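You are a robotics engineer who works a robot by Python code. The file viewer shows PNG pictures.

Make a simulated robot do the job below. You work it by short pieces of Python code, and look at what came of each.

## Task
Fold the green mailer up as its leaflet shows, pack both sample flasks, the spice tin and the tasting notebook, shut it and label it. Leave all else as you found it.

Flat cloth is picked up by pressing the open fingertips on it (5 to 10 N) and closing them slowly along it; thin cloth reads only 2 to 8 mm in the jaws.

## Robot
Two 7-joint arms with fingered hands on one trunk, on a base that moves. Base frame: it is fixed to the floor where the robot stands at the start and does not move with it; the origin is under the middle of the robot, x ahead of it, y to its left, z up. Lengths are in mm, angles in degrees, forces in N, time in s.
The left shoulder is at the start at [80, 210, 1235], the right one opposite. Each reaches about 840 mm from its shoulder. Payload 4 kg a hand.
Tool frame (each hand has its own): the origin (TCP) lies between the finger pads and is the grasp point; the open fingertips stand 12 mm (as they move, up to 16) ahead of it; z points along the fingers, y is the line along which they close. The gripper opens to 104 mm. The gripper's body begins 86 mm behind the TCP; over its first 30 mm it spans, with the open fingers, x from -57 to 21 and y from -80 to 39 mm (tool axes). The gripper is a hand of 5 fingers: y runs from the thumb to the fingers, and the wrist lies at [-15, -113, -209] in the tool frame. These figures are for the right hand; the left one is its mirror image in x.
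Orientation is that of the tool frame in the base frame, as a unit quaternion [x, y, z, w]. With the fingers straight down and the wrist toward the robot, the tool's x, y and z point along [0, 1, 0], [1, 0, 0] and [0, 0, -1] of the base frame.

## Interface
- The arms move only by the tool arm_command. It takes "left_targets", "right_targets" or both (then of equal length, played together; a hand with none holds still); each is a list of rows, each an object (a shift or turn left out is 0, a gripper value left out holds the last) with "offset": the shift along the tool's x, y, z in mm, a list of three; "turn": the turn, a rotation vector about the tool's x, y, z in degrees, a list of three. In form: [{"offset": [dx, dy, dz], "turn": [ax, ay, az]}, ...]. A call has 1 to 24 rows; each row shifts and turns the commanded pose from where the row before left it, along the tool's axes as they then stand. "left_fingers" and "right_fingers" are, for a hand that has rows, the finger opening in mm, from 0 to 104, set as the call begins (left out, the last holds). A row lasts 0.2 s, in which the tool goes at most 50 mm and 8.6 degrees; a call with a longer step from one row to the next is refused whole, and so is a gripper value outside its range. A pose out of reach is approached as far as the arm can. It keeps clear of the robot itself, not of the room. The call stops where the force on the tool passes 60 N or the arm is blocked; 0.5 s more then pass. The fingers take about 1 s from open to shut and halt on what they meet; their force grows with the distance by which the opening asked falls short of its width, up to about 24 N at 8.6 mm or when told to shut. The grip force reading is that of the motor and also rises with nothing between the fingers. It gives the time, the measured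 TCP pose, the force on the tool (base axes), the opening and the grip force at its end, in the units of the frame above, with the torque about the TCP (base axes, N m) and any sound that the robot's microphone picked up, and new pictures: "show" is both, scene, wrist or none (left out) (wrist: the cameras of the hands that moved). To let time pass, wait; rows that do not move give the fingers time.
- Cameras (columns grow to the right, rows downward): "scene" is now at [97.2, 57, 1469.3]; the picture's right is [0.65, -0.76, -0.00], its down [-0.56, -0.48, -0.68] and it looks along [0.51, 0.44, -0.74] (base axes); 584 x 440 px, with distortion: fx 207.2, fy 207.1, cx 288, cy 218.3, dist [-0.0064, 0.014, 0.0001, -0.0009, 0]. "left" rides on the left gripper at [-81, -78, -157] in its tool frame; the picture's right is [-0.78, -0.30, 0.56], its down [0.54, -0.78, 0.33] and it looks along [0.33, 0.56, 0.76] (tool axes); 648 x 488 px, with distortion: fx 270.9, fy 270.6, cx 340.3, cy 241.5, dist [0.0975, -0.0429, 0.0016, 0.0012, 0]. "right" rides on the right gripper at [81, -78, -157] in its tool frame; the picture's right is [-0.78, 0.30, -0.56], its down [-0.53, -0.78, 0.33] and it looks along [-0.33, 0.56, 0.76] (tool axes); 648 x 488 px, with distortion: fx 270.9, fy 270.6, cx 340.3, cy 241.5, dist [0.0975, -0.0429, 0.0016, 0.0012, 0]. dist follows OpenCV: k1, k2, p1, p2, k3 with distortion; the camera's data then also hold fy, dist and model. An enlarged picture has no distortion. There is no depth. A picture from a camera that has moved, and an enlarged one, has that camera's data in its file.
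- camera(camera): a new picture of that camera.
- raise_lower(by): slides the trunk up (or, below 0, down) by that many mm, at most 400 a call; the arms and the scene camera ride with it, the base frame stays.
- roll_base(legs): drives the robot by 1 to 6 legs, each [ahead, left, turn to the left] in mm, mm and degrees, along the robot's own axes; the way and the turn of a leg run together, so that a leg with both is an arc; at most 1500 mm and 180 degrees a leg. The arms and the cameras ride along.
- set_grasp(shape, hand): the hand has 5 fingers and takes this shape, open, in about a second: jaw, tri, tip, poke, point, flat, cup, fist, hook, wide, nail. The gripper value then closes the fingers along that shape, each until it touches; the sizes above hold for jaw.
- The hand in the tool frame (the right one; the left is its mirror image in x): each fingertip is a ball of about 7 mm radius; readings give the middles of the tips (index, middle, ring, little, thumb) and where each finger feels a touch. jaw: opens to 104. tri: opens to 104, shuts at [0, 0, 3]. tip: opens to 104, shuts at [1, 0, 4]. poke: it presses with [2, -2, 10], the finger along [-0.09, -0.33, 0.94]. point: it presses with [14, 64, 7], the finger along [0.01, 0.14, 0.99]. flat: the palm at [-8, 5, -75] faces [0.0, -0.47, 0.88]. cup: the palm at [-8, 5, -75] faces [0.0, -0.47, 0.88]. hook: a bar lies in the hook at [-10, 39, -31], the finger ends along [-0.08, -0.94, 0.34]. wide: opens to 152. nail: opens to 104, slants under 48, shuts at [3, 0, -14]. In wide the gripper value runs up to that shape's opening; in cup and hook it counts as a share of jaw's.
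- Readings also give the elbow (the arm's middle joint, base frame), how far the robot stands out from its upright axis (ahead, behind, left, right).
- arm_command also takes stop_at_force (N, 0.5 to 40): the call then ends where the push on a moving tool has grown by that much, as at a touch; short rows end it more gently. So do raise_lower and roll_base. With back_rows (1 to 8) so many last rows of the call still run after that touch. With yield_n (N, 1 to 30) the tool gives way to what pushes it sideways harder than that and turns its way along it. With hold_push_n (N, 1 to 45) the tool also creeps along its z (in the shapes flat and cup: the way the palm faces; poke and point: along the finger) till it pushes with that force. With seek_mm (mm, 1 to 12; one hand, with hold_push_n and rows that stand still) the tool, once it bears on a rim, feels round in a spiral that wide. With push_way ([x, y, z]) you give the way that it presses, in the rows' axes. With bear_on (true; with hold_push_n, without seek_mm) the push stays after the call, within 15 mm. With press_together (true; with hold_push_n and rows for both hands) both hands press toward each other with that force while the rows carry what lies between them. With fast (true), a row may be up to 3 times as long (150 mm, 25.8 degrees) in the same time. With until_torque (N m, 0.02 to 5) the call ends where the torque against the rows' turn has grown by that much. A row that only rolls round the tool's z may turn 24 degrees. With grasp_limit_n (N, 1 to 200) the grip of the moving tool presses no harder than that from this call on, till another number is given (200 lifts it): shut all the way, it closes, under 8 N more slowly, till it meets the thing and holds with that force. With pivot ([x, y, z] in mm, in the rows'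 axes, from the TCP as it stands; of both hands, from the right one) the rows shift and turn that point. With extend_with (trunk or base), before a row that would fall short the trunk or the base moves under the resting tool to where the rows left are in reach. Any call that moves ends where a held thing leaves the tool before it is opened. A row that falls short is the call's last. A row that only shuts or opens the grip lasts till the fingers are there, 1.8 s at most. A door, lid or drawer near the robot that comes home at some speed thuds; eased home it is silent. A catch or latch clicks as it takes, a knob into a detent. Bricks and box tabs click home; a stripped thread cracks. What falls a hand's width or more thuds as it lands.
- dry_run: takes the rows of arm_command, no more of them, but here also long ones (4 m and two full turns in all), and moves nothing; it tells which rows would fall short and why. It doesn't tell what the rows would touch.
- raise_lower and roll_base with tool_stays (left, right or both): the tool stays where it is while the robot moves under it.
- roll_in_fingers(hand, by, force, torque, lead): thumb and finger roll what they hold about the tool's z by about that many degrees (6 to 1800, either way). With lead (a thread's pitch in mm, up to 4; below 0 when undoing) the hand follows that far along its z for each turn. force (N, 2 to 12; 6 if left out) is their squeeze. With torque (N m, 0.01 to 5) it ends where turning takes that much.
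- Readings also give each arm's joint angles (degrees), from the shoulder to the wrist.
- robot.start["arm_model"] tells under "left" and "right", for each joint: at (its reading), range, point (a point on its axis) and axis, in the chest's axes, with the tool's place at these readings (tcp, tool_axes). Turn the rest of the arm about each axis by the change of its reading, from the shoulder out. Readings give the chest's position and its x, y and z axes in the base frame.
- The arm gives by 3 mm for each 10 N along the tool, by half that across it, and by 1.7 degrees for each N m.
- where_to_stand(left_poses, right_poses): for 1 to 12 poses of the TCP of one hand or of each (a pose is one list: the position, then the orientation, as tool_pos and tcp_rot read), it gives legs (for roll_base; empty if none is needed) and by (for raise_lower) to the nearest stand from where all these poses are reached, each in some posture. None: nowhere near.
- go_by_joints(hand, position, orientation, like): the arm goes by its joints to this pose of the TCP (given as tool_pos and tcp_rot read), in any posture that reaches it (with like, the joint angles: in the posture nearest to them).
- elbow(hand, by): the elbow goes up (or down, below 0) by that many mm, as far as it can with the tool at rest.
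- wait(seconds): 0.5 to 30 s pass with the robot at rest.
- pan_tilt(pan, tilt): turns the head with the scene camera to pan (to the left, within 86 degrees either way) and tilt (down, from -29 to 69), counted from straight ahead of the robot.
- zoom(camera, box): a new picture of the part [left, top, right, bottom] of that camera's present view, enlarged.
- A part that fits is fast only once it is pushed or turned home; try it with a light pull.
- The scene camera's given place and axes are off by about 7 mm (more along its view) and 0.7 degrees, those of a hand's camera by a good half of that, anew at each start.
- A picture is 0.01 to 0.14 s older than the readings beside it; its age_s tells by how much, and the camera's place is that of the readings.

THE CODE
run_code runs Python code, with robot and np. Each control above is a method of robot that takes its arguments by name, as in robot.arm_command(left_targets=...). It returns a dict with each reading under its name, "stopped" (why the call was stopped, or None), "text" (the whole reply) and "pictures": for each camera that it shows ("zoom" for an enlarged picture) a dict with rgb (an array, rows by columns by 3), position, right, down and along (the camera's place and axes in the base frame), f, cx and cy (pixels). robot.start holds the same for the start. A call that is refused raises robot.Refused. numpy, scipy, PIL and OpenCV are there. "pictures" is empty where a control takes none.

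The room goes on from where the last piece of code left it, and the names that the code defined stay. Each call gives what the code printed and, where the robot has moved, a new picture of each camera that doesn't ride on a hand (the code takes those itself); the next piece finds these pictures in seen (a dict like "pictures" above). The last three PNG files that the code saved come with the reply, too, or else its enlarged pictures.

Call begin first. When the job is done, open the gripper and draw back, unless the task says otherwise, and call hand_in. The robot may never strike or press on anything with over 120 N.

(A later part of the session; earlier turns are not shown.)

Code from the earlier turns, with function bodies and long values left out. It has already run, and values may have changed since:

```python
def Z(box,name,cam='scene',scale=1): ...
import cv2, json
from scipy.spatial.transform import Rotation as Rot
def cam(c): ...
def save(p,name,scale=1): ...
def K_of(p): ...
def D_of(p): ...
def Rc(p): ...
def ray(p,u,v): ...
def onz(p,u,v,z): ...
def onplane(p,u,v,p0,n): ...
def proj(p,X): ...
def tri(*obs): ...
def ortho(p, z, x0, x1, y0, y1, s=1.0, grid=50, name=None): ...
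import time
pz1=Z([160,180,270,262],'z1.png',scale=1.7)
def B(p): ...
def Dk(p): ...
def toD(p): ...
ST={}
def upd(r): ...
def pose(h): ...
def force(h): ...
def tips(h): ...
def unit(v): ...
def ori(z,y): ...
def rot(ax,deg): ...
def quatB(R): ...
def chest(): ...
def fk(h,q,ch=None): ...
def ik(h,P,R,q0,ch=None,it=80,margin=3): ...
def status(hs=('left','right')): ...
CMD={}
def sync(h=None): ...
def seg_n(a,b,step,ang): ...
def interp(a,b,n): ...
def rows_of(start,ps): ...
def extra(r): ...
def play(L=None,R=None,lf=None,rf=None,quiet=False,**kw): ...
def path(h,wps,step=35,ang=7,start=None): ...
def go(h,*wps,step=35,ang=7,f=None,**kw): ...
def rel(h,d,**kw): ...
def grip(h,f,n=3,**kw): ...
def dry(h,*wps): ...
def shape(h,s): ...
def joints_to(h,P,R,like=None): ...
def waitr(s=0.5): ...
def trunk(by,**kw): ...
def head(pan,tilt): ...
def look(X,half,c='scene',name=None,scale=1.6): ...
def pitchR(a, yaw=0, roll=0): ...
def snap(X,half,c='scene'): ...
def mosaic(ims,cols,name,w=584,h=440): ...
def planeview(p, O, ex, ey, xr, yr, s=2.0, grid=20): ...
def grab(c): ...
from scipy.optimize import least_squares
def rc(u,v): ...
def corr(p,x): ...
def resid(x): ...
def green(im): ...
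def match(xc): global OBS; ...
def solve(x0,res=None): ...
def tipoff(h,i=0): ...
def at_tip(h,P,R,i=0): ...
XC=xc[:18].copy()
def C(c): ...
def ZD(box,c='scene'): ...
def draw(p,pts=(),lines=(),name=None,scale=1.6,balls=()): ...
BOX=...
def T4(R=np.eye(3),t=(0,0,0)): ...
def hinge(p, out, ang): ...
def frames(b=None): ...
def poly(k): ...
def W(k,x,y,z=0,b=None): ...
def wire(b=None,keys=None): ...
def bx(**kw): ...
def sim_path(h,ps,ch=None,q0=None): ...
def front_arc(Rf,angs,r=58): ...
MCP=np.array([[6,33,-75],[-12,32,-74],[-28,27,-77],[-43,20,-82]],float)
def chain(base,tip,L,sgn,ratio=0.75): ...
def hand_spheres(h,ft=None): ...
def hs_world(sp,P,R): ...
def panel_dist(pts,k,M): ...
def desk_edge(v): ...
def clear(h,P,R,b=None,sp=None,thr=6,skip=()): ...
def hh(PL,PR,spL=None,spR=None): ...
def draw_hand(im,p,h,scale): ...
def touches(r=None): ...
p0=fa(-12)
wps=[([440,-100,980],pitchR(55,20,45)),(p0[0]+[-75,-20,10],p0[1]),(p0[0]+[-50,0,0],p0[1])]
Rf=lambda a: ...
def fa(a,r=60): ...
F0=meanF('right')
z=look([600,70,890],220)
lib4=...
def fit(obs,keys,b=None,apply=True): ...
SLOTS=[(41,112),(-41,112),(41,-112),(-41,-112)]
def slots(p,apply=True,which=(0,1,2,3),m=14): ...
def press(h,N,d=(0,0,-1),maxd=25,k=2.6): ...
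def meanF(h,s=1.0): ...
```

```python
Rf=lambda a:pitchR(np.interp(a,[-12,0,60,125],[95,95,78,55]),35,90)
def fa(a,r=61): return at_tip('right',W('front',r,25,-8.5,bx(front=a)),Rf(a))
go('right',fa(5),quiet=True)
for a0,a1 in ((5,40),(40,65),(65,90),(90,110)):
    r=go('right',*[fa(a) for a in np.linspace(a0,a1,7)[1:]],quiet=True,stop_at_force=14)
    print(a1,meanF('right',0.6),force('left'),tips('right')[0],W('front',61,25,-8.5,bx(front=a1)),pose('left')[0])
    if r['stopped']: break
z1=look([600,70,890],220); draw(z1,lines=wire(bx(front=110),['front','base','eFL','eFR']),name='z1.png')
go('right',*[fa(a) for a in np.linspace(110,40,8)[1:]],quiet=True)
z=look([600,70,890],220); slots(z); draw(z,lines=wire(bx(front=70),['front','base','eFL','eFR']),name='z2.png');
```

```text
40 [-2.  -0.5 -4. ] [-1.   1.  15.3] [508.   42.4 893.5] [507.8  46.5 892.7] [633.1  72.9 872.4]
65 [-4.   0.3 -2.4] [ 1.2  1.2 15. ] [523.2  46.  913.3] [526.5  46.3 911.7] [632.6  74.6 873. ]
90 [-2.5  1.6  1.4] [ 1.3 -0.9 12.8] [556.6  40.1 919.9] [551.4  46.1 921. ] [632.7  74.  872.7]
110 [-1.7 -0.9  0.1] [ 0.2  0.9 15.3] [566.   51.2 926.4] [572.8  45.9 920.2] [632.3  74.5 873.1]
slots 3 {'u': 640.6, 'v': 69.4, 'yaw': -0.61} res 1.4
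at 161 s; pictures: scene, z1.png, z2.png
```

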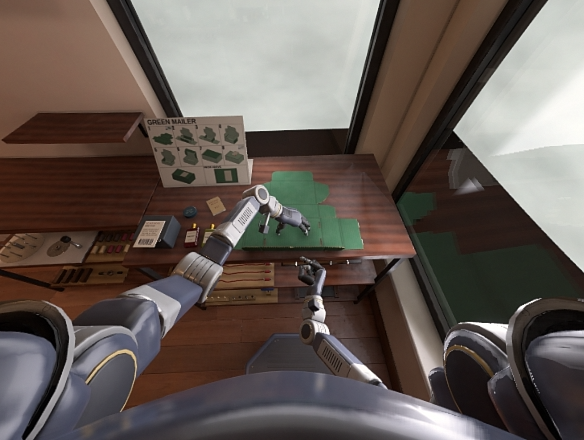

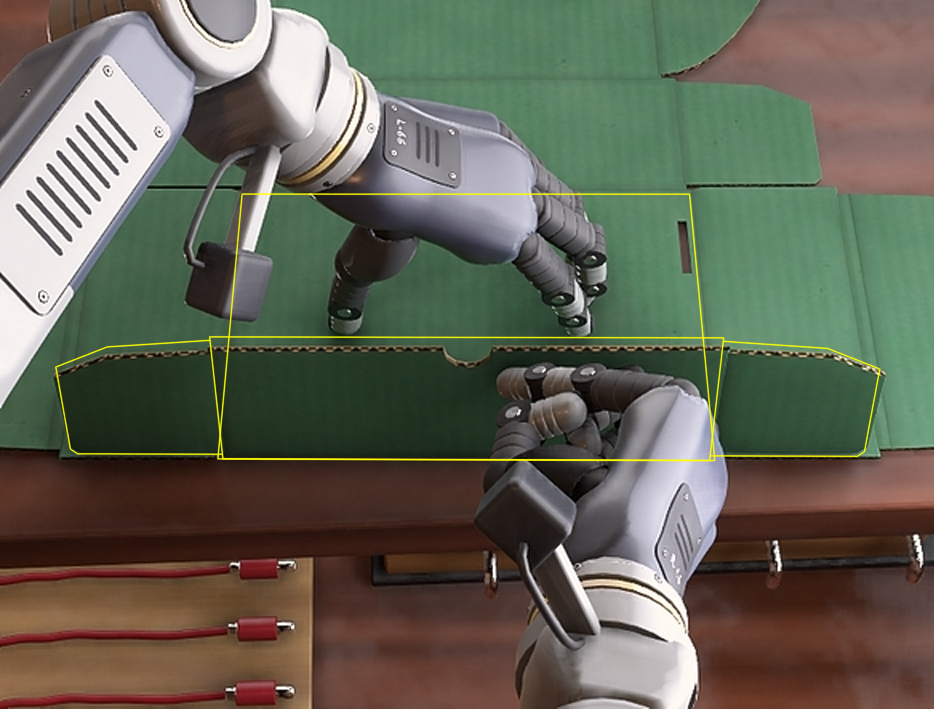

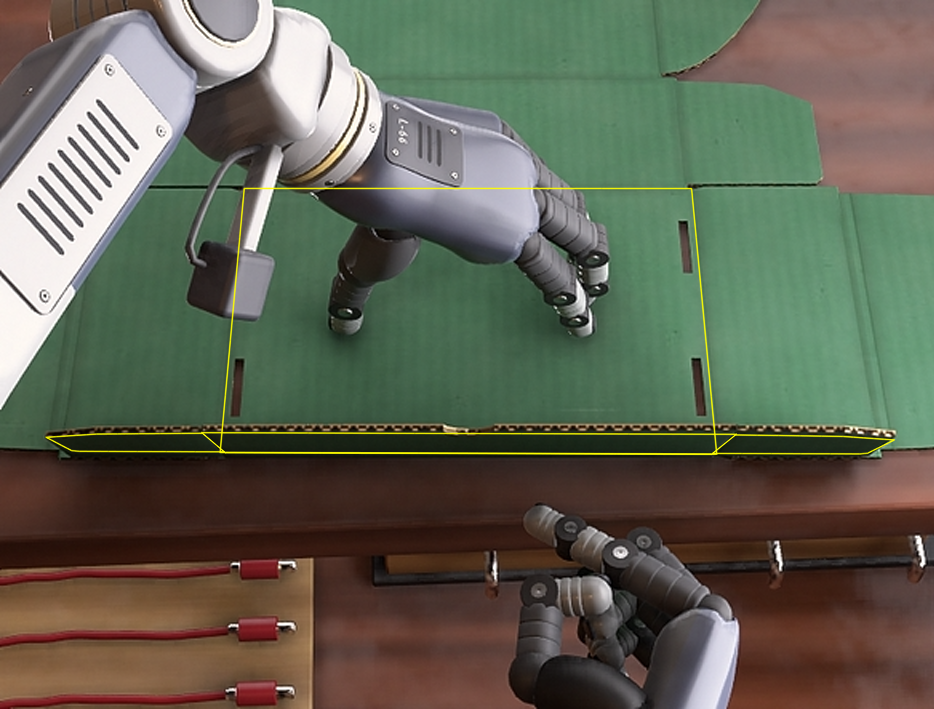

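```python
lib5=r'''
def scan(p,key,segs,lo,hi,panel=None,apply=True,b=None):
    """angle of a crease from the fluted cut edge; segs: [(x0,y0,x1,y1)] in the panel"""
    g=cv2.cvtColor(p['rgb'],cv2.COLOR_RGB2GRAY).astype(np.float32); rg=p['rgb'][...,0].astype(np.float32)-p['rgb'][...,1]
    angs=np.arange(lo,hi,0.5); sc=[]; b=dict(b or BOX)
    for a in angs:
        b[key]=a; M=frames(b)[panel or key]; tot=[]
        for x0,y0,x1,y1 in segs:
            n=int(np.hypot(x1-x0,y1-y0)*2)
            for zz in (-0.5,0.5):
                L=np.linspace([x0,y0,zz,1],[x1,y1,zz,1],n); uv=proj(p,(L@M.T)[:,:3]).astype(np.float32)
                v=cv2.remap(g,uv[:,:1].copy(),uv[:,1:].copy(),cv2.INTER_LINEAR,borderMode=cv2.BORDER_REPLICATE)[:,0]
                tot+=list(np.minimum(np.abs(v[6:]-v[:-6]),40))
        sc.append(np.mean(tot))
    sc=np.convolve(sc,[.25,.5,.25],'same'); i=int(np.argmax(sc)); print('scan',key,angs[i],'score',round(sc[i],1),'median',round(np.median(sc),1))
    if apply: BOX[key]=float(angs[i])
    return angs[i]
FT=[(75,-110,75,-15),(75,15,75,110)]
def orient_tip(h,d,hint):
    """tool orientation with the poke finger along d and tool x as near as can be to hint"""
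    m=1 if h=='right' else -1; f=unit([-0.09*m,-0.33,0.94]); xa=unit(np.array([1,0,0.])-f*f[0]); A=np.stack([f,xa,np.cross(f,xa)],1)
    d=unit(d); xb=unit(np.array(hint,float)-d*(np.array(hint,float)@d)); return np.stack([d,xb,np.cross(d,xb)],1)@A.T
'''
open('lib5.py','w').write(lib5); exec(lib5)
scan(z1,'front',FT,40,130); scan(z,'front',FT,40,130)
rel('left',[0,0,18],quiet=True); go('left',[656,78,882],quiet=True); press('left',14)
Rf=lambda a:pitchR(np.interp(a,[60,125],[70,55]),10,90)
def fa(a,r=60): return at_tip('right',W('front',r,35,-9,bx(front=a)),Rf(a))
for a in (60,90,125): print(clear('right',*fa(a),b=bx(front=a)),hh(pose('left'),fa(a)),clear('left',*pose('left'),b=bx(front=a),skip=['base']))
go('right',fa(55),quiet=True)
r=go('right',*[fa(a) for a in np.linspace(55,120,12)[1:]],quiet=True,stop_at_force=14)
print(meanF('right',0.6),force('left'),tips('right')[0],W('front',60,35,-9,bx(front=120)))
z1=look([600,70,890],200); scan(z1,'front',FT,60,140); draw(z1,lines=wire(None,['front','base','eFL','eFR']),name='z1.png')
go('right',*[fa(a) for a in np.linspace(120,55,8)[1:]],quiet=True)
z=look([600,70,890],200); slots(z); scan(z,'front',FT,60,140); draw(z,lines=wire(None,['front','base','eFL','eFR']),name='z2.png');
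```

```text
scan front 101.0 score 26.0 median 8.4
scan front 71.5 score 27.0 median 4.7
  STOPPED: stopped in row 6 (left hand): the force on the tool changed by as much as was asked; the commanded pose now lies on the row's line, as far along as the tool got
press left 13.2 [656.8  77.4 872.3] [655.9  77.3 865.4]
{('front', 10): 2.7, ('front', 0): 1.0} (108, 10, 0) {('desk', 1): 3.8, ('desk', 4): 3.8}
{('front', 10): 3.9, ('front', 0): 1.0} (78, 10, 0) {('desk', 1): 3.8, ('desk', 4): 3.8}
{('front', 10): 4.8, ('front', 0): 1.0} (44, 10, 0) {('desk', 1): 3.8, ('desk', 4): 3.8}
[-3.   0.4  0.6] [-0.5  1.2 12.4] [585.6  34.1 918.1] [585.4  35.  916.5]
scan front 120.5 score 22.1 median 8.1
slots: only [((41, -112), (40.666666666666664, -112.33333333333333), 0.99)]
scan front 87.0 score 26.4 median 2.9
at 180 s; pictures: scene, z1.png, z2.png
```

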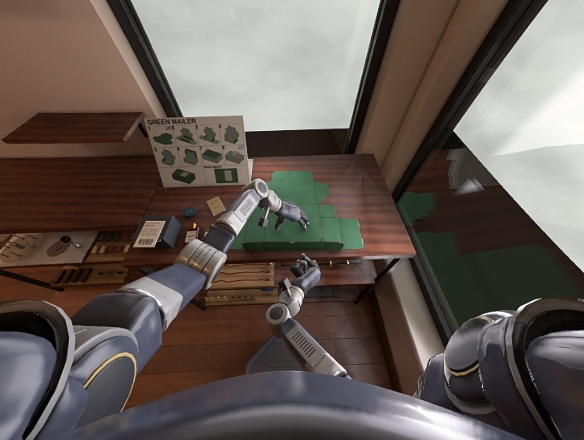

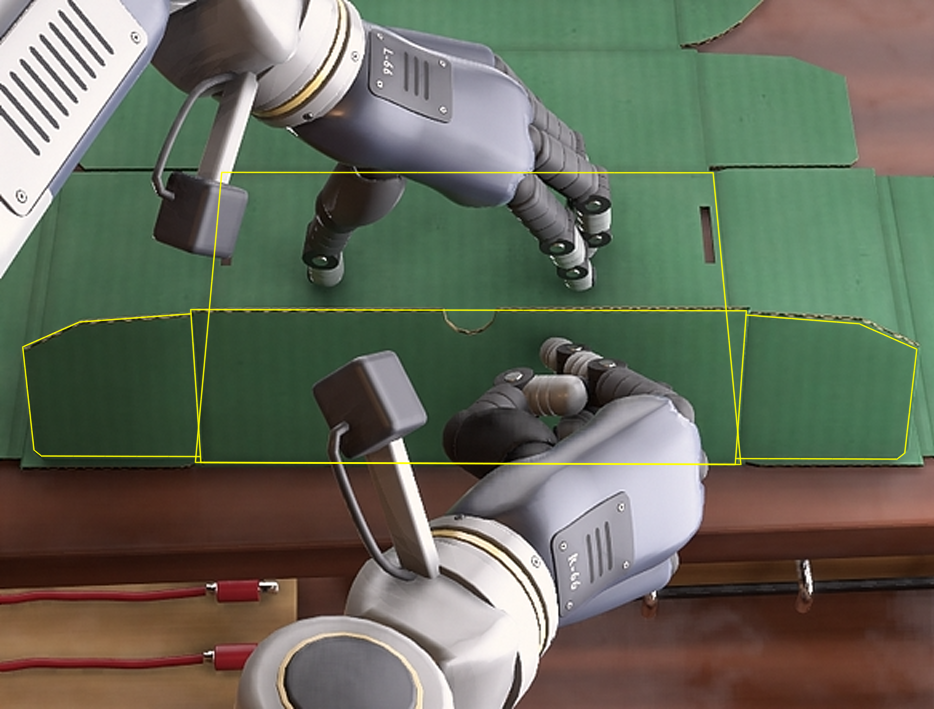

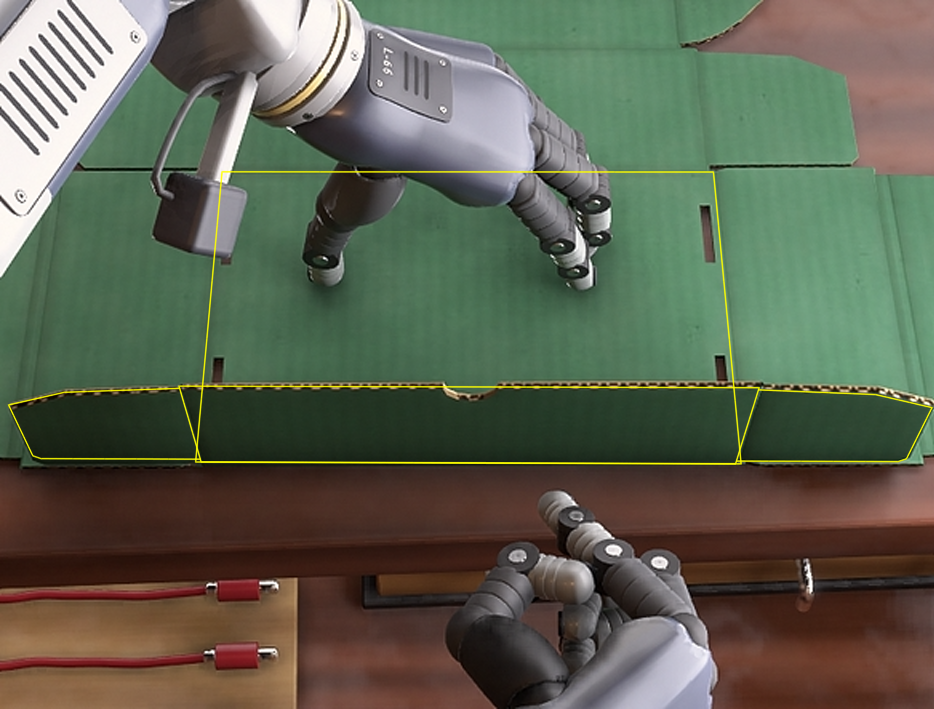

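```python
BOX['front']=87.5
go('right',([450,-60,1000],pitchR(45,10,45)),([470,-170,1080],pitchR(25,0)),quiet=True)
rel('left',[0,0,110],quiet=True)
go('left',([520,200,1100],pitchR(20,-30)),quiet=True)
status()
pI=corr(toD(pz1),XC[:6])
ortho(pI,859,500,900,300,760,2.0,20,'o1.png')
pI2=look([680,470,870],230); ortho(pI2,859,500,960,240,760,2.0,20,'o2.png');
```

```text
L p [ 518.1  200.6 1101.4] z [0.3, -0.17, -0.94] y [0.81, -0.47, 0.34] F [-0.2 -0.5 -0.1] w 95.9 g 0.0 jaw q [22, -2, -18, 131, 28, -78, -27] elb [ 147.  284. 1056.]
R p [ 470.1 -170.5 1083.2] z [0.42, -0.0, -0.91] y [0.91, -0.01, 0.42] F [-0.1  0.   0. ] w 0.0 g 0.1 poke q [-65, -66, 43, 139, 164, 42, -112] elb [  50. -380. 1250.]
at 190 s; pictures: scene, o1.png, o2.png
```

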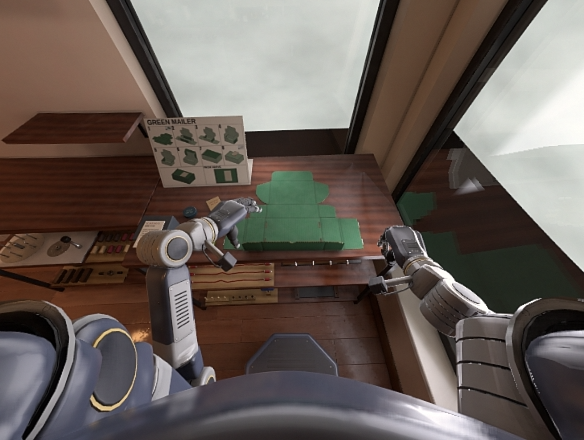

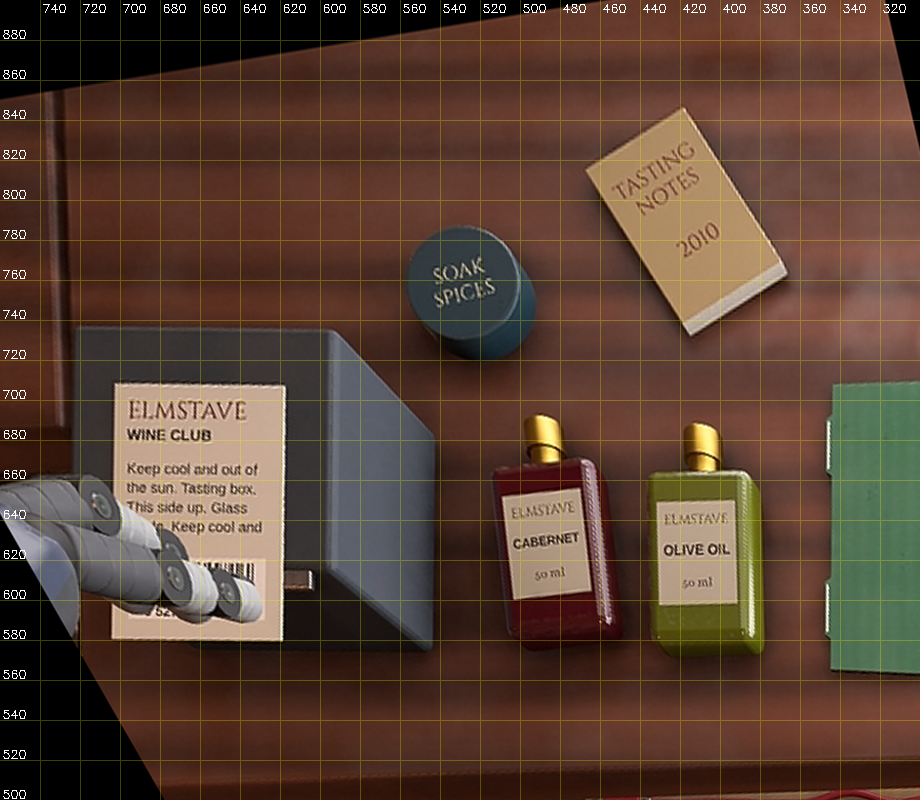

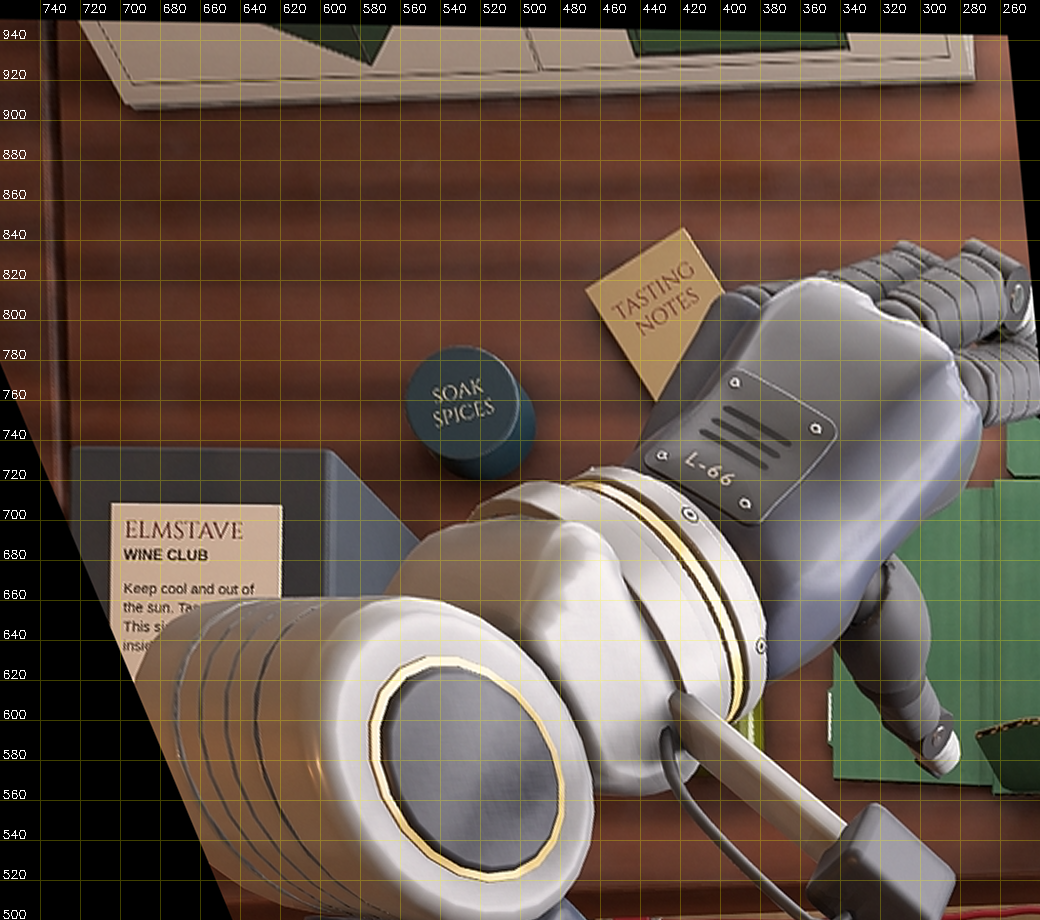

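```python
head(-70,45); pa=C('scene'); save(pa,'a.png',1.8)
head(-30,45); pb=C('scene'); save(pb,'b.png',1.8)
q0=np.array(ST['right_joint angles']); q1,e,_=ik('right',*pose('right'),[-10,-25,25,135,25,-50,-15]); print(q1,e)
for t in np.linspace(0,1,9):
    p,R,pts,_=fk('right',q0+(q1-q0)*t); print(p,pts[3],pts[5],p+R@[81,-78,-157])
print(ST['stands out'],ST['robot x, y, heading'])
```

```text
[ -6.8 -32.7  23.  139.4  22.9 -47.  -10.9] 0.025605985644576394
[ 467.9 -172.  1082.8] [  48.8 -381.2 1246.7] [ 276.1 -185.6 1223.8] [ 331.   -90.  1191.6]
[ 489.  -155.  1128.9] [  23.3 -355.9 1226.9] [ 270.4 -184.6 1219.4] [ 328.5  -85.9 1210.9]
[ 495.  -133.7 1168.2] [   2.9 -327.1 1207.8] [ 266.6 -182.8 1216.2] [ 318.   -80.4 1224.1]
[ 491.6 -110.3 1191.9] [ -11.8 -296.  1189.4] [ 264.8 -180.6 1214.3] [ 305.5  -74.2 1228.9]
[ 485.5  -90.  1195.5] [ -20.5 -263.6 1171.7] [ 264.9 -178.8 1213.8] [ 296.   -68.9 1226.3]
[ 481.6  -80.4 1179.6] [ -23.2 -231.2 1155.1] [ 266.7 -177.8 1214.5] [ 293.1  -66.1 1219. ]
[ 480.7  -88.8 1149.8] [ -19.9 -200.  1139.4] [ 269.9 -178.1 1216.6] [ 298.4  -67.1 1209.9]
[ 479.1 -119.2 1114.6] [ -11.2 -171.  1124.8] [ 273.9 -180.1 1220. ] [ 312.3  -73.5 1200.7]
[ 470.  -170.6 1083.3] [   2.5 -145.2 1111.4] [ 278.3 -183.8 1224.7] [ 333.5  -88.4 1192.3]
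[491.0, 270.0, 293.0, 537.0] [64.6, 111.4, 20.3]
at 196 s; pictures: scene, a.png, b.png
```

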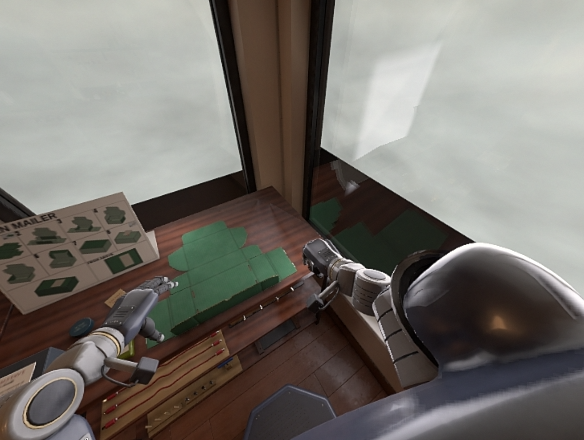

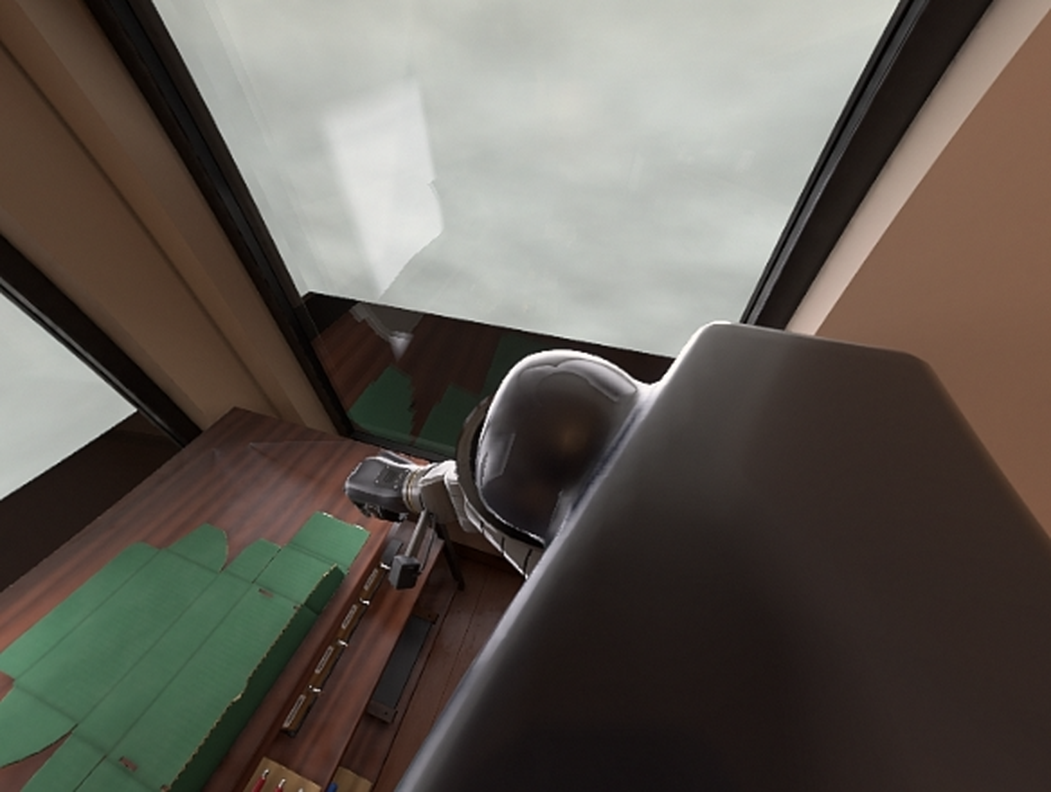

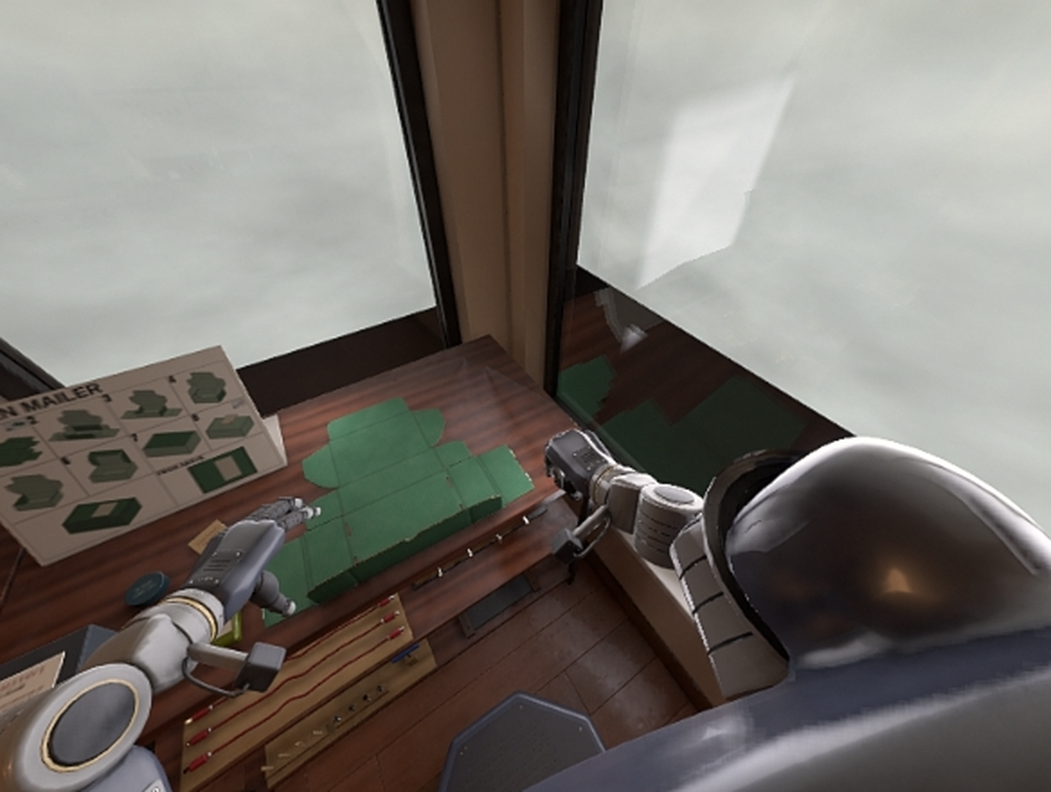

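```python
for c,r in ((592,580),(660,675),(700,728)): print(onz(pb,c/1.8,r/1.8,0))
print('desk corners',onz(pb,490/1.8,336/1.8,859),onz(pb,560/1.8,405/1.8,859))
r=joints_to('right',[490,-160,1080],pitchR(22,0),like=[-10,-25,22,135,22,-52,-11]); status(); print(ST['stands out'])
head(0,55);
```

```text
[ 524.7 -464.5    0. ]
[ 163.6 -477.2    0. ]
[   5.2 -489.     0. ]
desk corners [1134.  -375.9  859. ] [ 752.7 -398.2  859. ]
L p [ 517.7  200.6 1100.5] z [0.3, -0.17, -0.94] y [0.81, -0.47, 0.34] F [ 0.1  0.2 -0.7] w 95.9 g 0.0 jaw q [22, -2, -18, 131, 28, -78, -27] elb [ 151.  285. 1055.]
R p [ 490.5 -160.7 1079.9] z [0.37, -0.0, -0.93] y [0.93, 0.0, 0.37] F [0.1 1.1 0.1] w 0.0 g 0.0 poke q [-14, -24, 26, 137, 17, -57, -6] elb [  45. -155. 1091.]
[491.0, 270.0, 294.0, 303.0]
at 204 s; pictures: scene
```

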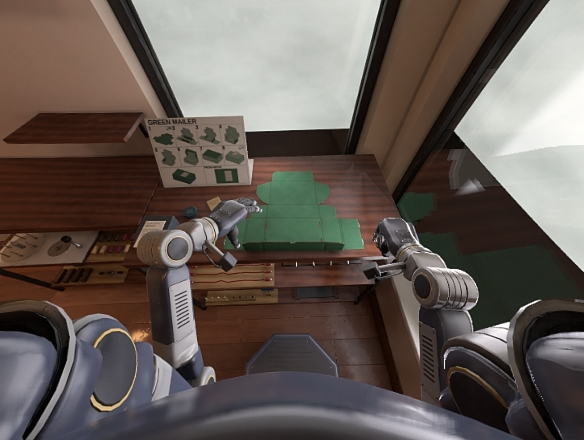

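```python
lib6=r'''
from scipy.ndimage import distance_transform_edt
GR={}
def grid_of(k):
    if k not in GR:
        m=np.zeros((600,600),np.uint8); cv2.fillPoly(m,[np.round(np.array(poly(k))+300).astype(np.int32)],1); GR[k]=distance_transform_edt(1-m).T.astype(np.float32)
    return GR[k]
def pdist(pts,k,M):
    L=(pts-M[:3,3])@M[:3,:3]; ix=np.clip(np.rint(L[...,0]+300).astype(int),0,599); iy=np.clip(np.rint(L[...,1]+300).astype(int),0,599)
    d=grid_of(k)[ix,iy]; return np.sqrt(d*d+L[...,2]**2)-1.5
OBST={'leaflet':([905,268,859],[1110,700,1180]),'disp':([550,540,859],[690,665,935]),'flasks':([568,375,859],[690,510,882]),'tin':([715,488,859],[780,550,880]),'book':([728,362,859],[845,465,870]),
      'wall':([-500,-2000,0],[2000,-440,3000]),'win':([1130,-2000,0],[2000,2000,3000]),'shelf':([515,-400,0],[1100,1500,690])}
def odist(pts):
    d=np.sqrt((desk_edge(pts[...,1])-pts[...,0]).clip(0)**2+(pts[...,2]-859).clip(0)**2+(825-pts[...,2]).clip(0)**2)
    o=np.full(d.shape,1e3)
    for lo,hi in OBST.values(): o=np.minimum(o,np.linalg.norm(np.maximum(np.array(lo)-pts,0)+np.maximum(pts-np.array(hi),0),axis=-1))
    return d,o
def sang(a,b,ax): return np.degrees(np.arctan2((np.cross(a,b)*ax).sum(-1),(a*b).sum(-1)-(a*ax).sum(-1)*(b*ax).sum(-1)))
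def nrm(v): return v/np.linalg.norm(v,axis=-1,keepdims=True)
def arm_batch(h,P,R,ch=None,psis=(-20,0,20,40,60)):
    """rough analytic arm: cost (inf where out of reach), elbow, wrist angles"""
    c,Rch=ch or chest(); s=1 if h=='left' else -1; S=c+Rch@np.array([77.5,210*s,0])
    Wp=P+R@np.array([15*s,-113,-209.]); hx=R@np.array([0,0.604,0.797]); d=Wp-S; D=np.linalg.norm(d,axis=-1); e=d/D[:,None]
    dn=nrm(np.array([-0.25,0,-1.])-e*(e@np.array([-0.25,0,-1.]))[:,None]); out=np.cross(e,dn)*s
    rad=np.sqrt((301**2-(D/2)**2).clip(1)); best=np.full(len(P),np.inf); E0=np.zeros_like(P); Q=np.zeros_like(P)
    for psi in psis:
        E=S+d/2+rad[:,None]*(dn*np.cos(np.radians(psi))+out*np.sin(np.radians(psi))); f=nrm(Wp-E); n=nrm(np.cross(f,E-S))
        a6=nrm(np.cross(f,hx)); q6=np.degrees(np.arccos((f*hx).sum(-1).clip(-1,1)))
        q5=sang(-n,a6,f)*-s; q7=sang(a6,R[:,:,0],hx)*-s
        cost=(q5/130)**4+(q7/140)**4+((q6-55)/52)**4*0.7+(psi/70)**2*0.6+((D-430)/165)**6
        bad=(D>592)|(D<190)|(q6>110)|(np.abs(q5)>155)|(np.abs(q7)>162)|(E[:,1]<-330)|((E[:,1]-c[1])*s<150)&(E[:,0]-c[0]<200)
        cost[bad]=np.inf; m=cost<best; best[m]=cost[m]; E0[m]=E[m]; Q[m]=np.stack([q5,-q6,q7],1)[m]
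    return best,E0,Wp,Q
def clear_batch(sp,P,R,b,ok=(),other=None,E=None,Wp=None,tipids=(0,),desk_ok=False):
    """least clearance of the hand (and forearm); ok: panels that the tips may touch"""
    pts=np.einsum('nij,kj->nki',R,sp[:,:3])+P[:,None]; rad=sp[:,3].copy(); ids=sp[:,4]
    bonus=np.zeros(len(sp))
    for t in tipids:
        dt=np.linalg.norm(sp[:,:3]-sp[ids==t][0,:3],axis=1); bonus=np.maximum(bonus,np.where(ids==t,100,np.where(ids==10+t,np.clip(14-dt*0.4,0,14),0)))
    if E is not None:
        fs=np.stack([Wp+(E-Wp)*t for t in (0.2,0.4,0.6,0.8,1.0)],1); pts=np.concatenate([pts,fs],1); rad=np.concatenate([rad,[48]*5]); bonus=np.concatenate([bonus,[0]*5])
    best=np.full(len(P),99.)
    for k,M in frames(b).items():
        d=pdist(pts,k,M)-rad
        if k in ok: d=d+bonus
        best=np.minimum(best,d.min(1))
    dd,oo=odist(pts); best=np.minimum(best,(dd-rad+(bonus if desk_ok else 0)).min(1)); best=np.minimum(best,(oo-rad-8).min(1))
    if other is not None:
        for X,r in zip(*other): best=np.minimum(best,(np.linalg.norm(pts-X,axis=-1)-rad-r-12).min(1))
    return best
def body(h,P=None,R=None,ft=None,ch=None):
    """coarse spheres of a hand and its forearm, for the other hand to avoid"""
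    sp=hand_spheres(h,ft); live=P is None
    if live: P,R=pose(h)
    sp=np.concatenate([sp[sp[:,4]<20][::2],sp[sp[:,4]<5],sp[sp[:,4]>=20]]); pts=hs_world(sp,P,R); _,E,Wp,_=arm_batch(h,np.array([P]),np.array([R]),ch)
    E=Dk(ST[h+'_elbow']) if live else E[0]
    return np.concatenate([pts,[Wp[0]+(E-Wp[0])*t for t in (0.2,0.4,0.6,0.8)]]),np.concatenate([sp[:,3],[48]*4])
GRID=[(a,y,r) for a in range(0,111,10) for y in range(-180,180,15) for r in range(-180,180,15) if not(a==0 and r!=0)]
GRID=[g for g in GRID if g[0]>20 or g[1]%30==0 or g[0]==0]
RG=np.array([pitchR(*g) for g in GRID]); QG=Rot.from_matrix(RG).as_quat()
def fdir(h): return unit([-0.09*(1 if h=='right' else -1),-0.33,0.94])
def plan(h,keys,other=None,ft=None,off=None,ch=None,tipids=(0,),want=12,smooth=1.0,pref=None,verbose=True,fixed=False,desk_ok=False,maxturn=40):
    """keys: (tip point, box state(s), panels that may be touched, push direction or None)"""
    sp=hand_spheres(h,ft); off=np.array(off if off is not None else (ft if ft is not None else ST[h+'_fingertips'])[tipids[0]],float); costs=[]; info=[]
    for X,b,ok,d in keys:
        P=np.array(X,float)-RG@off; ac,E,Wp,Q=arm_batch(h,P,RG,ch); idx=np.where(np.isfinite(ac))[0]
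        if fixed and costs: idx=idx[np.isfinite(costs[-1][idx])]
        cl=np.full(len(RG),-99.)
        if len(idx): cl[idx]=np.min([clear_batch(sp,P[idx],RG[idx],bb,ok,other,E[idx],Wp[idx],tipids,desk_ok) for bb in (b if isinstance(b,list) else [b])],0)
        c=ac*0.5+((want-cl).clip(0)/want)**2*6
        if d is not None:
            dl=np.einsum('nji,j->ni',RG,unit(d)); c=c+0.7*(1-dl@fdir(h))+0.8*(dl@unit([0,0.94,0.33])).clip(0)**2
        if pref is not None: c=c+pref(RG)
        c[cl<-4]=np.inf; costs.append(c); info.append((cl,ac,Q,E))
        if not np.isfinite(c).any(): print('no pose for key',len(costs)-1,'best clearance',cl.max().round(1)); return None
    if fixed: seq=[int(np.argmin(np.sum(costs,0)))]*len(keys); total=np.sum(costs,0).min()
    else:
        cand=[np.argsort(c)[:min(900,np.isfinite(c).sum())] for c in costs]; acc=costs[0][cand[0]]; back=[]
        for k in range(1,len(keys)):
            ang=2*np.degrees(np.arccos(np.abs(QG[cand[k]]@QG[cand[k-1]].T).clip(0,1))); T=acc[None]+smooth*(ang/30)**2+np.where(ang>maxturn,50,0)
            back.append(T.argmin(1)); acc=T.min(1)+costs[k][cand[k]]
        i=int(acc.argmin()); total=acc[i]; seq=[i]
        for bk in back[::-1]: i=bk[i]; seq.append(i)
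        seq=[int(cand[k][i]) for k,i in enumerate(seq[::-1])]
    if verbose:
        print('cost',round(float(total),1))
        for k,i in enumerate(seq): print('  ',np.round(keys[k][0]),GRID[i],'clr',info[k][0][i].round(1),'arm',info[k][1][i].round(1),'q',info[k][2][i].round(),'E',info[k][3][i].round())
    return [RG[i] for i in seq]
_play=play
def play(L=None,R=None,lf=None,rf=None,chunk=None,**kw):
    """as before, but long turns of the right hand go in pieces, with an eye on the elbow"""
    n=max(len(L or []),len(R or []))
    big=R and (np.degrees(Rot.from_matrix(CMD['right'][1].T@R[-1][1]).magnitude())>25 or np.linalg.norm(R[-1][0]-CMD['right'][0])>120)
    ch=chunk or (5 if big else 24)
    if L: L=list(L)+[L[-1]]*(n-len(L))
    if R: R=list(R)+[R[-1]]*(n-len(R))
    for i in range(0,n,ch):
        r=_play(L[i:i+ch] if L else None,R[i:i+ch] if R else None,lf if i==0 else None,rf if i==0 else None,**kw)
        if R and 81-(81-chest()[0][1])-ST['stands out'][3]<-400: raise RuntimeError('right elbow near the wall %s'%ST['stands out'])
        if r['stopped']: break
        if any(X and CMD[h] is not X[min(i+ch,n)-1] for h,X in (('left',L),('right',R))) and not('hold_push_n' in kw or 'yield_n' in kw): r['stopped']='off target'; break
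    return r
'''
open('lib6.py','w').write(lib6); exec(lib6)
for h,qs in (('right',[[-14,-24,26,137,17,-57,-6],[-7,24,29,85,34,-92,-70],[-40,-3,4,115,-33,-78,44]]),('left',[[34,39,-34,64,66,-87,-77],[7,8,-56,108,-36,-90,58]])):
    for q in qs:
        p,R,pts,_=fk(h,q); c,E,Wp,Q=arm_batch(h,np.array([p]),np.array([R])); print(h,q[4:],Q.round(),c,E.round(),pts[3].round(),Wp.round(),pts[5].round())
print(len(GRID))
```

```text
right [17, -57, -6] [[0. 0. 0.]] [inf] [[0. 0. 0.]] [  42. -156. 1086.] [[ 306. -177. 1230.]] [ 306. -176. 1230.]
right [34, -92, -70] [[-110.  -63.  -43.]] [0.7] [[ 257. -305. 1121.]] [ 283. -109. 1072.] [[ 542. -223. 1173.]] [ 542. -224. 1173.]
right [-33, -78, 44] [[144. -76.  35.]] [1.9] [[ 127. -117. 1057.]] [ 151. -153. 1054.] [[ 370.    6. 1186.]] [ 369.    6. 1186.]
left [66, -87, -77] [[-97. -76. -70.]] [0.6] [[ 318.  454. 1142.]] [ 319.  396. 1110.] [[ 614.  407. 1168.]] [ 614.  407. 1168.]
left [-36, -90, 58] [[134. -83.  44.]] [1.3] [[ 152.  251. 1056.]] [ 208.  309. 1055.] [[ 374.   96. 1187.]] [ 373.   96. 1187.]
5784
at 204 s; pictures: none, as the robot has not moved
```

```python
lib6=lib6.replace("q5=sang(-n,a6,f)*-s","q5=sang(n,a6,f)*-s").replace("(D<190)","(D<175)").replace("((D-430)/165)**6","((D-395)/195)**6")
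play=_play; open('lib6.py','w').write(lib6); exec(lib6)
for h,qs in (('right',[[-14,-24,26,137,17,-57,-6],[-7,24,29,85,34,-92,-70],[-40,-3,4,115,-33,-78,44]]),('left',[[34,39,-34,64,66,-87,-77],[7,8,-56,108,-36,-90,58]])):
    for q in qs:
        p,R,pts,_=fk(h,q); c,E,Wp,Q=arm_batch(h,np.array([p]),np.array([R])); print(h,q[4:],Q.round(),c,E.round(),pts[3].round())
FT_POKE={'right':[[1.7,-0.5,2.7],[-8.7,-3.8,-46.7],[-24.5,-6.6,-54.3],[-37.6,-8.2,-61.2],[6.0,-3.1,-41.2]]}
FT_POKE['left']=(np.array(FT_POKE['right'])*[-1,1,1]).tolist()
def ft_jaw(h,w,s='jaw'):
    y=w/2+7
    a={'jaw':[[6,y,3],[-11,y,4],[-27.5,y,0],[-43,y+1,-15],[0,-y,2.5]],'tip':[[0,y,3.5],[-9,-4,-46.5],[-24.6,-7,-54.7],[-36.5,-8,-61],[0,-y,3]],'tri':[[9.5,y,4],[-8.5,y,3.5],[-24.6,-7,-54.7],[-36.5,-8,-61],[0,-y,3]]}[s]
    return (np.array(a)*[1 if h=='right' else -1,1,1]).tolist()
def nvec(k,b=None): return frames(b)[k][:3,2]
t0=time.time()
b0=bx(u=622,v=50,yaw=-90)
def B0(**kw):
    b=dict(b0); b.update(kw); return b
# left: two-point hold
for yaw,w,du,dv in ((0,80,0,0),(-20,80,0,0),(-30,70,0,20),(-45,70,0,20),(-10,80,10,35),(-90,60,0,10),(-60,60,0,20)):
    sp=hand_spheres('left',ft_jaw('left',w,'tip')); P=np.array([[622+du,50+dv,873.]]); R=np.array([pitchR(0,yaw)]); c,E,Wp,Q=arm_batch('left',P,R)
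    print(yaw,w,du,dv,c.round(1),[clear_batch(sp,P,R,B0(back=a,dz=0),('base',),None,E,Wp,(0,4),True).round() for a in (90,110,122,130)])
print(time.time()-t0)
```

```text
right [17, -57, -6] [[ 18. -63. -14.]] [1.6] [[  53. -113. 1080.]] [  42. -156. 1086.]
right [34, -92, -70] [[ 58. -76. -50.]] [0.1] [[ 255. -239. 1083.]] [ 283. -109. 1072.]
right [-33, -78, 44] [[-36. -76.  35.]] [0.1] [[ 127. -117. 1057.]] [ 151. -153. 1054.]
left [66, -87, -77] [[ 67. -88. -73.]] [0.3] [[ 318.  401. 1111.]] [ 319.  396. 1110.]
left [-36, -90, 58] [[-46. -83.  44.]] [0.1] [[ 152.  251. 1056.]] [ 208.  309. 1055.]
0 80 0 0 [0.1] [array([-22.]), array([-42.]), array([-36.]), array([-23.])]
-20 80 0 0 [0.1] [array([2.]), array([-11.]), array([-49.]), array([-32.])]
-30 70 0 20 [0.] [array([16.]), array([-22.]), array([-33.]), array([-41.])]
-45 70 0 20 [0.] [array([13.]), array([6.]), array([-16.]), array([-56.])]
-10 80 10 35 [0.] [array([-2.]), array([-10.]), array([-50.]), array([-34.])]
-90 60 0 10 [0.4] [array([12.]), array([6.]), array([-13.]), array([-45.])]
-60 60 0 20 [0.] [array([9.]), array([9.]), array([-10.]), array([-43.])]
0.49310994148254395
at 204 s; pictures: none, as the robot has not moved
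```

```python
for yaw in (-90,-70,-50):
  b0=bx(u=622,v=50,yaw=yaw)
  for x,y in ((0,-30),(-20,-50),(0,-70)):
    X=W('base',x,y,9,b0); print('yaw',yaw,(x,y),end=' ')
    Rs=plan('left',[(X,[B0(back=a,lid=l) for a,l in ((0,0),(90,0),(110,5),(123,10))],('base',),(0,0,-1))],ft=FT_POKE['left'],desk_ok=True,fixed=True)
```

```text
yaw -90 (0, -30) cost 6.0
   [592.  50. 869.] (40, -15, -15) clr 0.3 arm 0.7 q [-86. -42. 112.] E [ 186.  310. 1053.]
yaw -90 (-20, -50) cost 7.1
   [572.  70. 869.] (20, -60, 0) clr -1.0 arm 0.1 q [ 51. -56. -71.] E [ 200.  276. 1053.]
yaw -90 (0, -70) cost 6.0
   [552.  50. 869.] (40, -15, -15) clr 0.3 arm 0.7 q [-87. -46. 113.] E [ 166.  326. 1054.]
yaw -70 (0, -30) cost 7.7
   [594.  40. 869.] (40, 0, -30) clr -1.2 arm 0.9 q [-75. -73. 125.] E [ 228.  241. 1060.]
yaw -70 (-20, -50) cost 7.4
   [568.  52. 869.] (20, -30, 15) clr -1.3 arm 0.0 q [ 28. -36. -46.] E [ 159.  272. 1053.]
yaw -70 (0, -70) cost 7.7
   [556.  26. 869.] (40, 0, -30) clr -1.2 arm 0.9 q [-74. -78. 126.] E [ 215.  241. 1058.]
yaw -50 (0, -30) no pose for key 0 best clearance -5.5
yaw -50 (-20, -50) cost 6.1
   [571.  33. 869.] (20, -30, -15) clr -0.1 arm 0.0 q [-26. -30.  29.] E [ 151.  263. 1055.]
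yaw -50 (0, -70) cost 10.4
   [568.   5. 869.] (30, 15, -15) clr -3.2 arm 1.4 q [-28. -95. 123.] E [ 330.  217. 1103.]
at 204 s; pictures: none, as the robot has not moved
```

```python
for yaw in (-90,-100):
  b0=bx(u=645,v=50,yaw=yaw)
  for x,y in ((0,-100),(-15,-100),(10,-100)):
    X=W('base',x,y,9,b0); print('yaw',yaw,(x,y),end=' ')
    Rs=plan('left',[(X,[B0(back=a,lid=l) for a,l in ((0,0),(90,0),(110,3),(123,5))],('base','sR'),(0,0,-1))],ft=FT_POKE['left'],desk_ok=True,fixed=True,want=15)
b0=bx(u=645,v=50,yaw=-100)
X=W('base',0,-100,9,b0); Rl=plan('left',[(X,[B0(back=a,lid=l) for a,l in ((0,0),(90,0),(110,3),(123,5))],('base','sR'),(0,0,-1))],ft=FT_POKE['left'],desk_ok=True,fixed=True,want=15)[0]
oth=body('left',X-Rl@FT_POKE['left'][0],Rl,FT_POKE['left'])
keys=[]
for a,y in ((0,-108),(15,-105),(30,-100),(50,-95),(70,-90),(90,-90),(105,-90),(122,-90)):
    b=B0(back=a); keys.append((W('back',62,y,-9,b),b,('back','eBR','lid','wingR'),nvec('back',b)))
Rs=plan('right',keys,other=oth,ft=FT_POKE['right'])
```

```text
yaw -90 (0, -100) cost 3.7
   [545.  50. 869.] (50, 0, -45) clr 4.8 arm 1.7 q [-78. -87. 148.] E [ 212.  232. 1060.]
yaw -90 (-15, -100) cost 3.2
   [545.  65. 869.] (40, 0, 0) clr 4.6 arm 0.5 q [-85. -55. 104.] E [ 168.  322. 1054.]
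yaw -90 (10, -100) cost 2.5
   [545.  40. 869.] (50, -15, -45) clr 7.2 arm 1.4 q [-85. -71. 144.] E [ 189.  279. 1052.]
yaw -100 (0, -100) cost 2.4
   [547.  67. 869.] (50, -15, -45) clr 7.2 arm 1.4 q [-86. -69. 144.] E [ 178.  300. 1052.]
yaw -100 (-15, -100) cost 3.8
   [549.  82. 869.] (50, 0, -30) clr 4.2 arm 1.3 q [-88. -78. 137.] E [ 189.  280. 1052.]
yaw -100 (10, -100) cost 3.7
   [545.  58. 869.] (50, -30, -60) clr 4.6 arm 1.4 q [-82. -57. 147.] E [ 166.  321. 1054.]
cost 2.4
   [547.  67. 869.] (50, -15, -45) clr 7.2 arm 1.4 q [-86. -69. 144.] E [ 178.  300. 1052.]
cost 17.6
   [515. -68. 851.] (100, 60, 90) clr -0.3 arm 1.6 q [124. -77. -59.] E [ 173. -114. 1052.]
   [517. -69. 867.] (110, 45, 90) clr 5.7 arm 2.4 q [-125.  -86.  -87.] E [ 208. -187. 1059.]
   [523. -66. 883.] (100, 45, 75) clr 6.6 arm 2.2 q [-127.  -82. -110.] E [ 192. -220. 1066.]
   [530. -55. 902.] (80, 60, 75) clr 9.5 arm 1.0 q [129. -51. -66.] E [  92. -127. 1065.]
   [538. -39. 915.] (80, 75, 90) clr 13.5 arm 0.2 q [ 86. -67. -29.] E [ 140.  -73. 1060.]
   [541. -19. 922.] (70, 75, 90) clr 16.3 arm 0.2 q [ 86. -46. -20.] E [  97. -128. 1063.]
   [544.  -3. 922.] (70, 75, 90) clr 16.7 arm 0.2 q [ 86. -43. -19.] E [  97. -129. 1063.]
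   [547.  15. 917.] (70, 75, 90) clr 16.8 arm 0.2 q [ 87. -39. -20.] E [  99. -130. 1063.]
at 204 s; pictures: none, as the robot has not moved
```

```python
spL=hand_spheres('left',FT_POKE['left'])
b0=bx(u=645,v=50,yaw=-100)
X=W('base',-5,-98,9,b0); print(X)
P=X-RG@np.array(FT_POKE['left'][0]); ac,E,Wp,Q=arm_batch('left',P,RG); idx=np.where(ac<0.9)[0]
cl=np.min([clear_batch(spL,P[idx],RG[idx],B0(back=a,lid=l),('base','sR'),None,E[idx],Wp[idx],(0,),True) for a,l in ((100,0),(123,5))],0)
for j in np.argsort(-cl)[:14]:
    i=idx[j]; print(GRID[i],cl[j].round(1),ac[i].round(1),Q[i].round(),np.round(RG[i]@fdir('left'),2).tolist(),clear('left',P[i],RG[i],B0(back=123,lid=5),spL,thr=12,skip=('base',)))
```

```text
[549.4  71.9 869. ]
(40, -15, -30) 2.5 0.7 [-80. -56. 120.] [0.32, -0.17, -0.93] {('wingR', 20): 3.0, ('eFR', 13): 11.8, ('eFR', 20): 5.4, ('sR', 14): 9.6, ('desk', 10): 9.0, ('desk', 0): 3.0}
(40, -15, -15) 1.8 0.7 [-88. -44. 113.] [0.33, -0.09, -0.94] {('wingR', 20): 2.3, ('eFR', 20): 8.9, ('sR', 14): 7.7, ('desk', 10): 9.1, ('desk', 0): 3.0}
(30, -30, -30) -0.0 0.2 [-60. -24.  76.] [0.12, -0.17, -0.98] {('front', 13): 6.1, ('front', 20): 0.5, ('lid', 20): 11.3, ('wingR', 20): 1.2, ('eFR', 13): 5.4, ('eFR', 20): 0.7, ('desk', 10): 8.9, ('desk', 0): 3.0}
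(30, -30, 0) -0.5 0.3 [ 36. -14. -43.] [0.2, -0.01, -0.98] {('front', 20): 8.2, ('lid', 10): 6.1, ('lid', 20): 3.0, ('wingR', 10): 6.1, ('wingR', 20): -0.0, ('eFR', 20): 0.6, ('sR', 14): 11.8, ('desk', 10): 9.0, ('desk', 0): 3.0}
(40, -15, 0) -0.8 0.7 [-81. -44. 108.] [0.36, -0.0, -0.93] {('lid', 10): 9.6, ('wingR', 10): 6.7, ('wingR', 20): -0.3, ('eFR', 20): 6.8, ('sR', 14): 6.6, ('desk', 10): 9.1, ('desk', 0): 3.0}
(20, -60, -15) -0.9 0.0 [ 43. -45. -53.] [0.0, 0.0, -1.0] {('front', 20): -0.2, ('lid', 10): 5.7, ('lid', 20): 0.4, ('wingR', 10): 11.7, ('wingR', 20): 2.4, ('eFR', 20): 1.9, ('desk', 10): 8.7, ('desk', 0): 3.0}
(40, -15, -45) -1.1 0.8 [-73. -67. 128.] [0.32, -0.26, -0.91] {('wingR', 14): 8.4, ('wingR', 20): -0.3, ('eFR', 20): 5.7, ('eBR', 14): 10.8, ('desk', 10): 8.6, ('desk', 0): 3.0}
(30, -30, -15) -1.8 0.3 [-53. -22.  72.] [0.15, -0.09, -0.98] {('front', 13): 10.2, ('front', 20): 7.4, ('lid', 10): 11.8, ('lid', 20): 6.3, ('wingR', 20): 4.7, ('eFR', 13): 11.2, ('eFR', 20): -0.7, ('desk', 10): 9.0, ('desk', 0): 3.0}
(20, -60, -30) -2.2 0.0 [ 28. -37. -28.] [-0.07, -0.05, -1.0] {('front', 13): 11.6, ('front', 3): 11.5, ('front', 20): -1.3, ('lid', 10): 11.0, ('lid', 20): 4.8, ('wingR', 20): 6.9, ('eFR', 20): -0.4, ('desk', 10): 8.6, ('desk', 0): 3.0}
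(20, -150, -90) -2.5 0.1 [ 38. -79. -48.] [-0.37, 0.17, -0.91] {('front', 20): -0.8, ('lid', 10): 4.0, ('lid', 20): -2.0, ('tuck', 22): 4.3, ('wingR', 23): 1.9, ('desk', 10): 7.4, ('desk', 0): 3.0}
(30, -45, 45) -3.3 0.4 [  61.  -68. -109.] [0.44, -0.02, -0.9] {('front', 20): 0.1, ('lid', 11): 4.6, ('lid', 12): 7.2, ('lid', 13): 10.8, ('lid', 20): -1.7, ('wingR', 10): 5.0, ('wingR', 11): 3.9, ('wingR', 12): 9.6, ('wingR', 20): -0.8, ('eFR', 14): 9.0, ('eFR', 20): -2.5, ('desk', 10): 8.2, ('desk', 0): 3.0}
(20, -60, 0) -3.4 0.1 [ 51. -56. -71.] [0.08, 0.04, -1.0] {('front', 20): 3.2, ('lid', 10): 2.1, ('lid', 11): 11.0, ('lid', 20): -2.9, ('wingR', 10): 4.5, ('wingR', 20): -2.4, ('eFR', 20): 1.1, ('desk', 10): 8.7, ('desk', 0): 3.0}
(20, -90, 0) -3.4 0.3 [ 56. -82. -93.] [0.09, -0.01, -1.0] {('front', 14): 6.6, ('front', 20): -2.6, ('lid', 10): 3.7, ('lid', 11): 5.7, ('lid', 20): -0.8, ('wingR', 10): 4.1, ('wingR', 20): 0.1, ('eFR', 14): 6.9, ('eFR', 20): 5.1, ('desk', 10): 8.7, ('desk', 0): 3.0}
(20, -120, -45) -3.7 0.2 [ 52. -80. -72.] [-0.17, 0.05, -0.98] {('front', 14): 10.8, ('front', 20): -3.0, ('lid', 10): 4.0, ('lid', 11): 11.7, ('lid', 20): -0.1, ('eFR', 14): 10.9, ('eFR', 20): 9.9, ('desk', 10): 8.4, ('desk', 0): 3.0}
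at 204 s; pictures: none, as the robot has not moved
```

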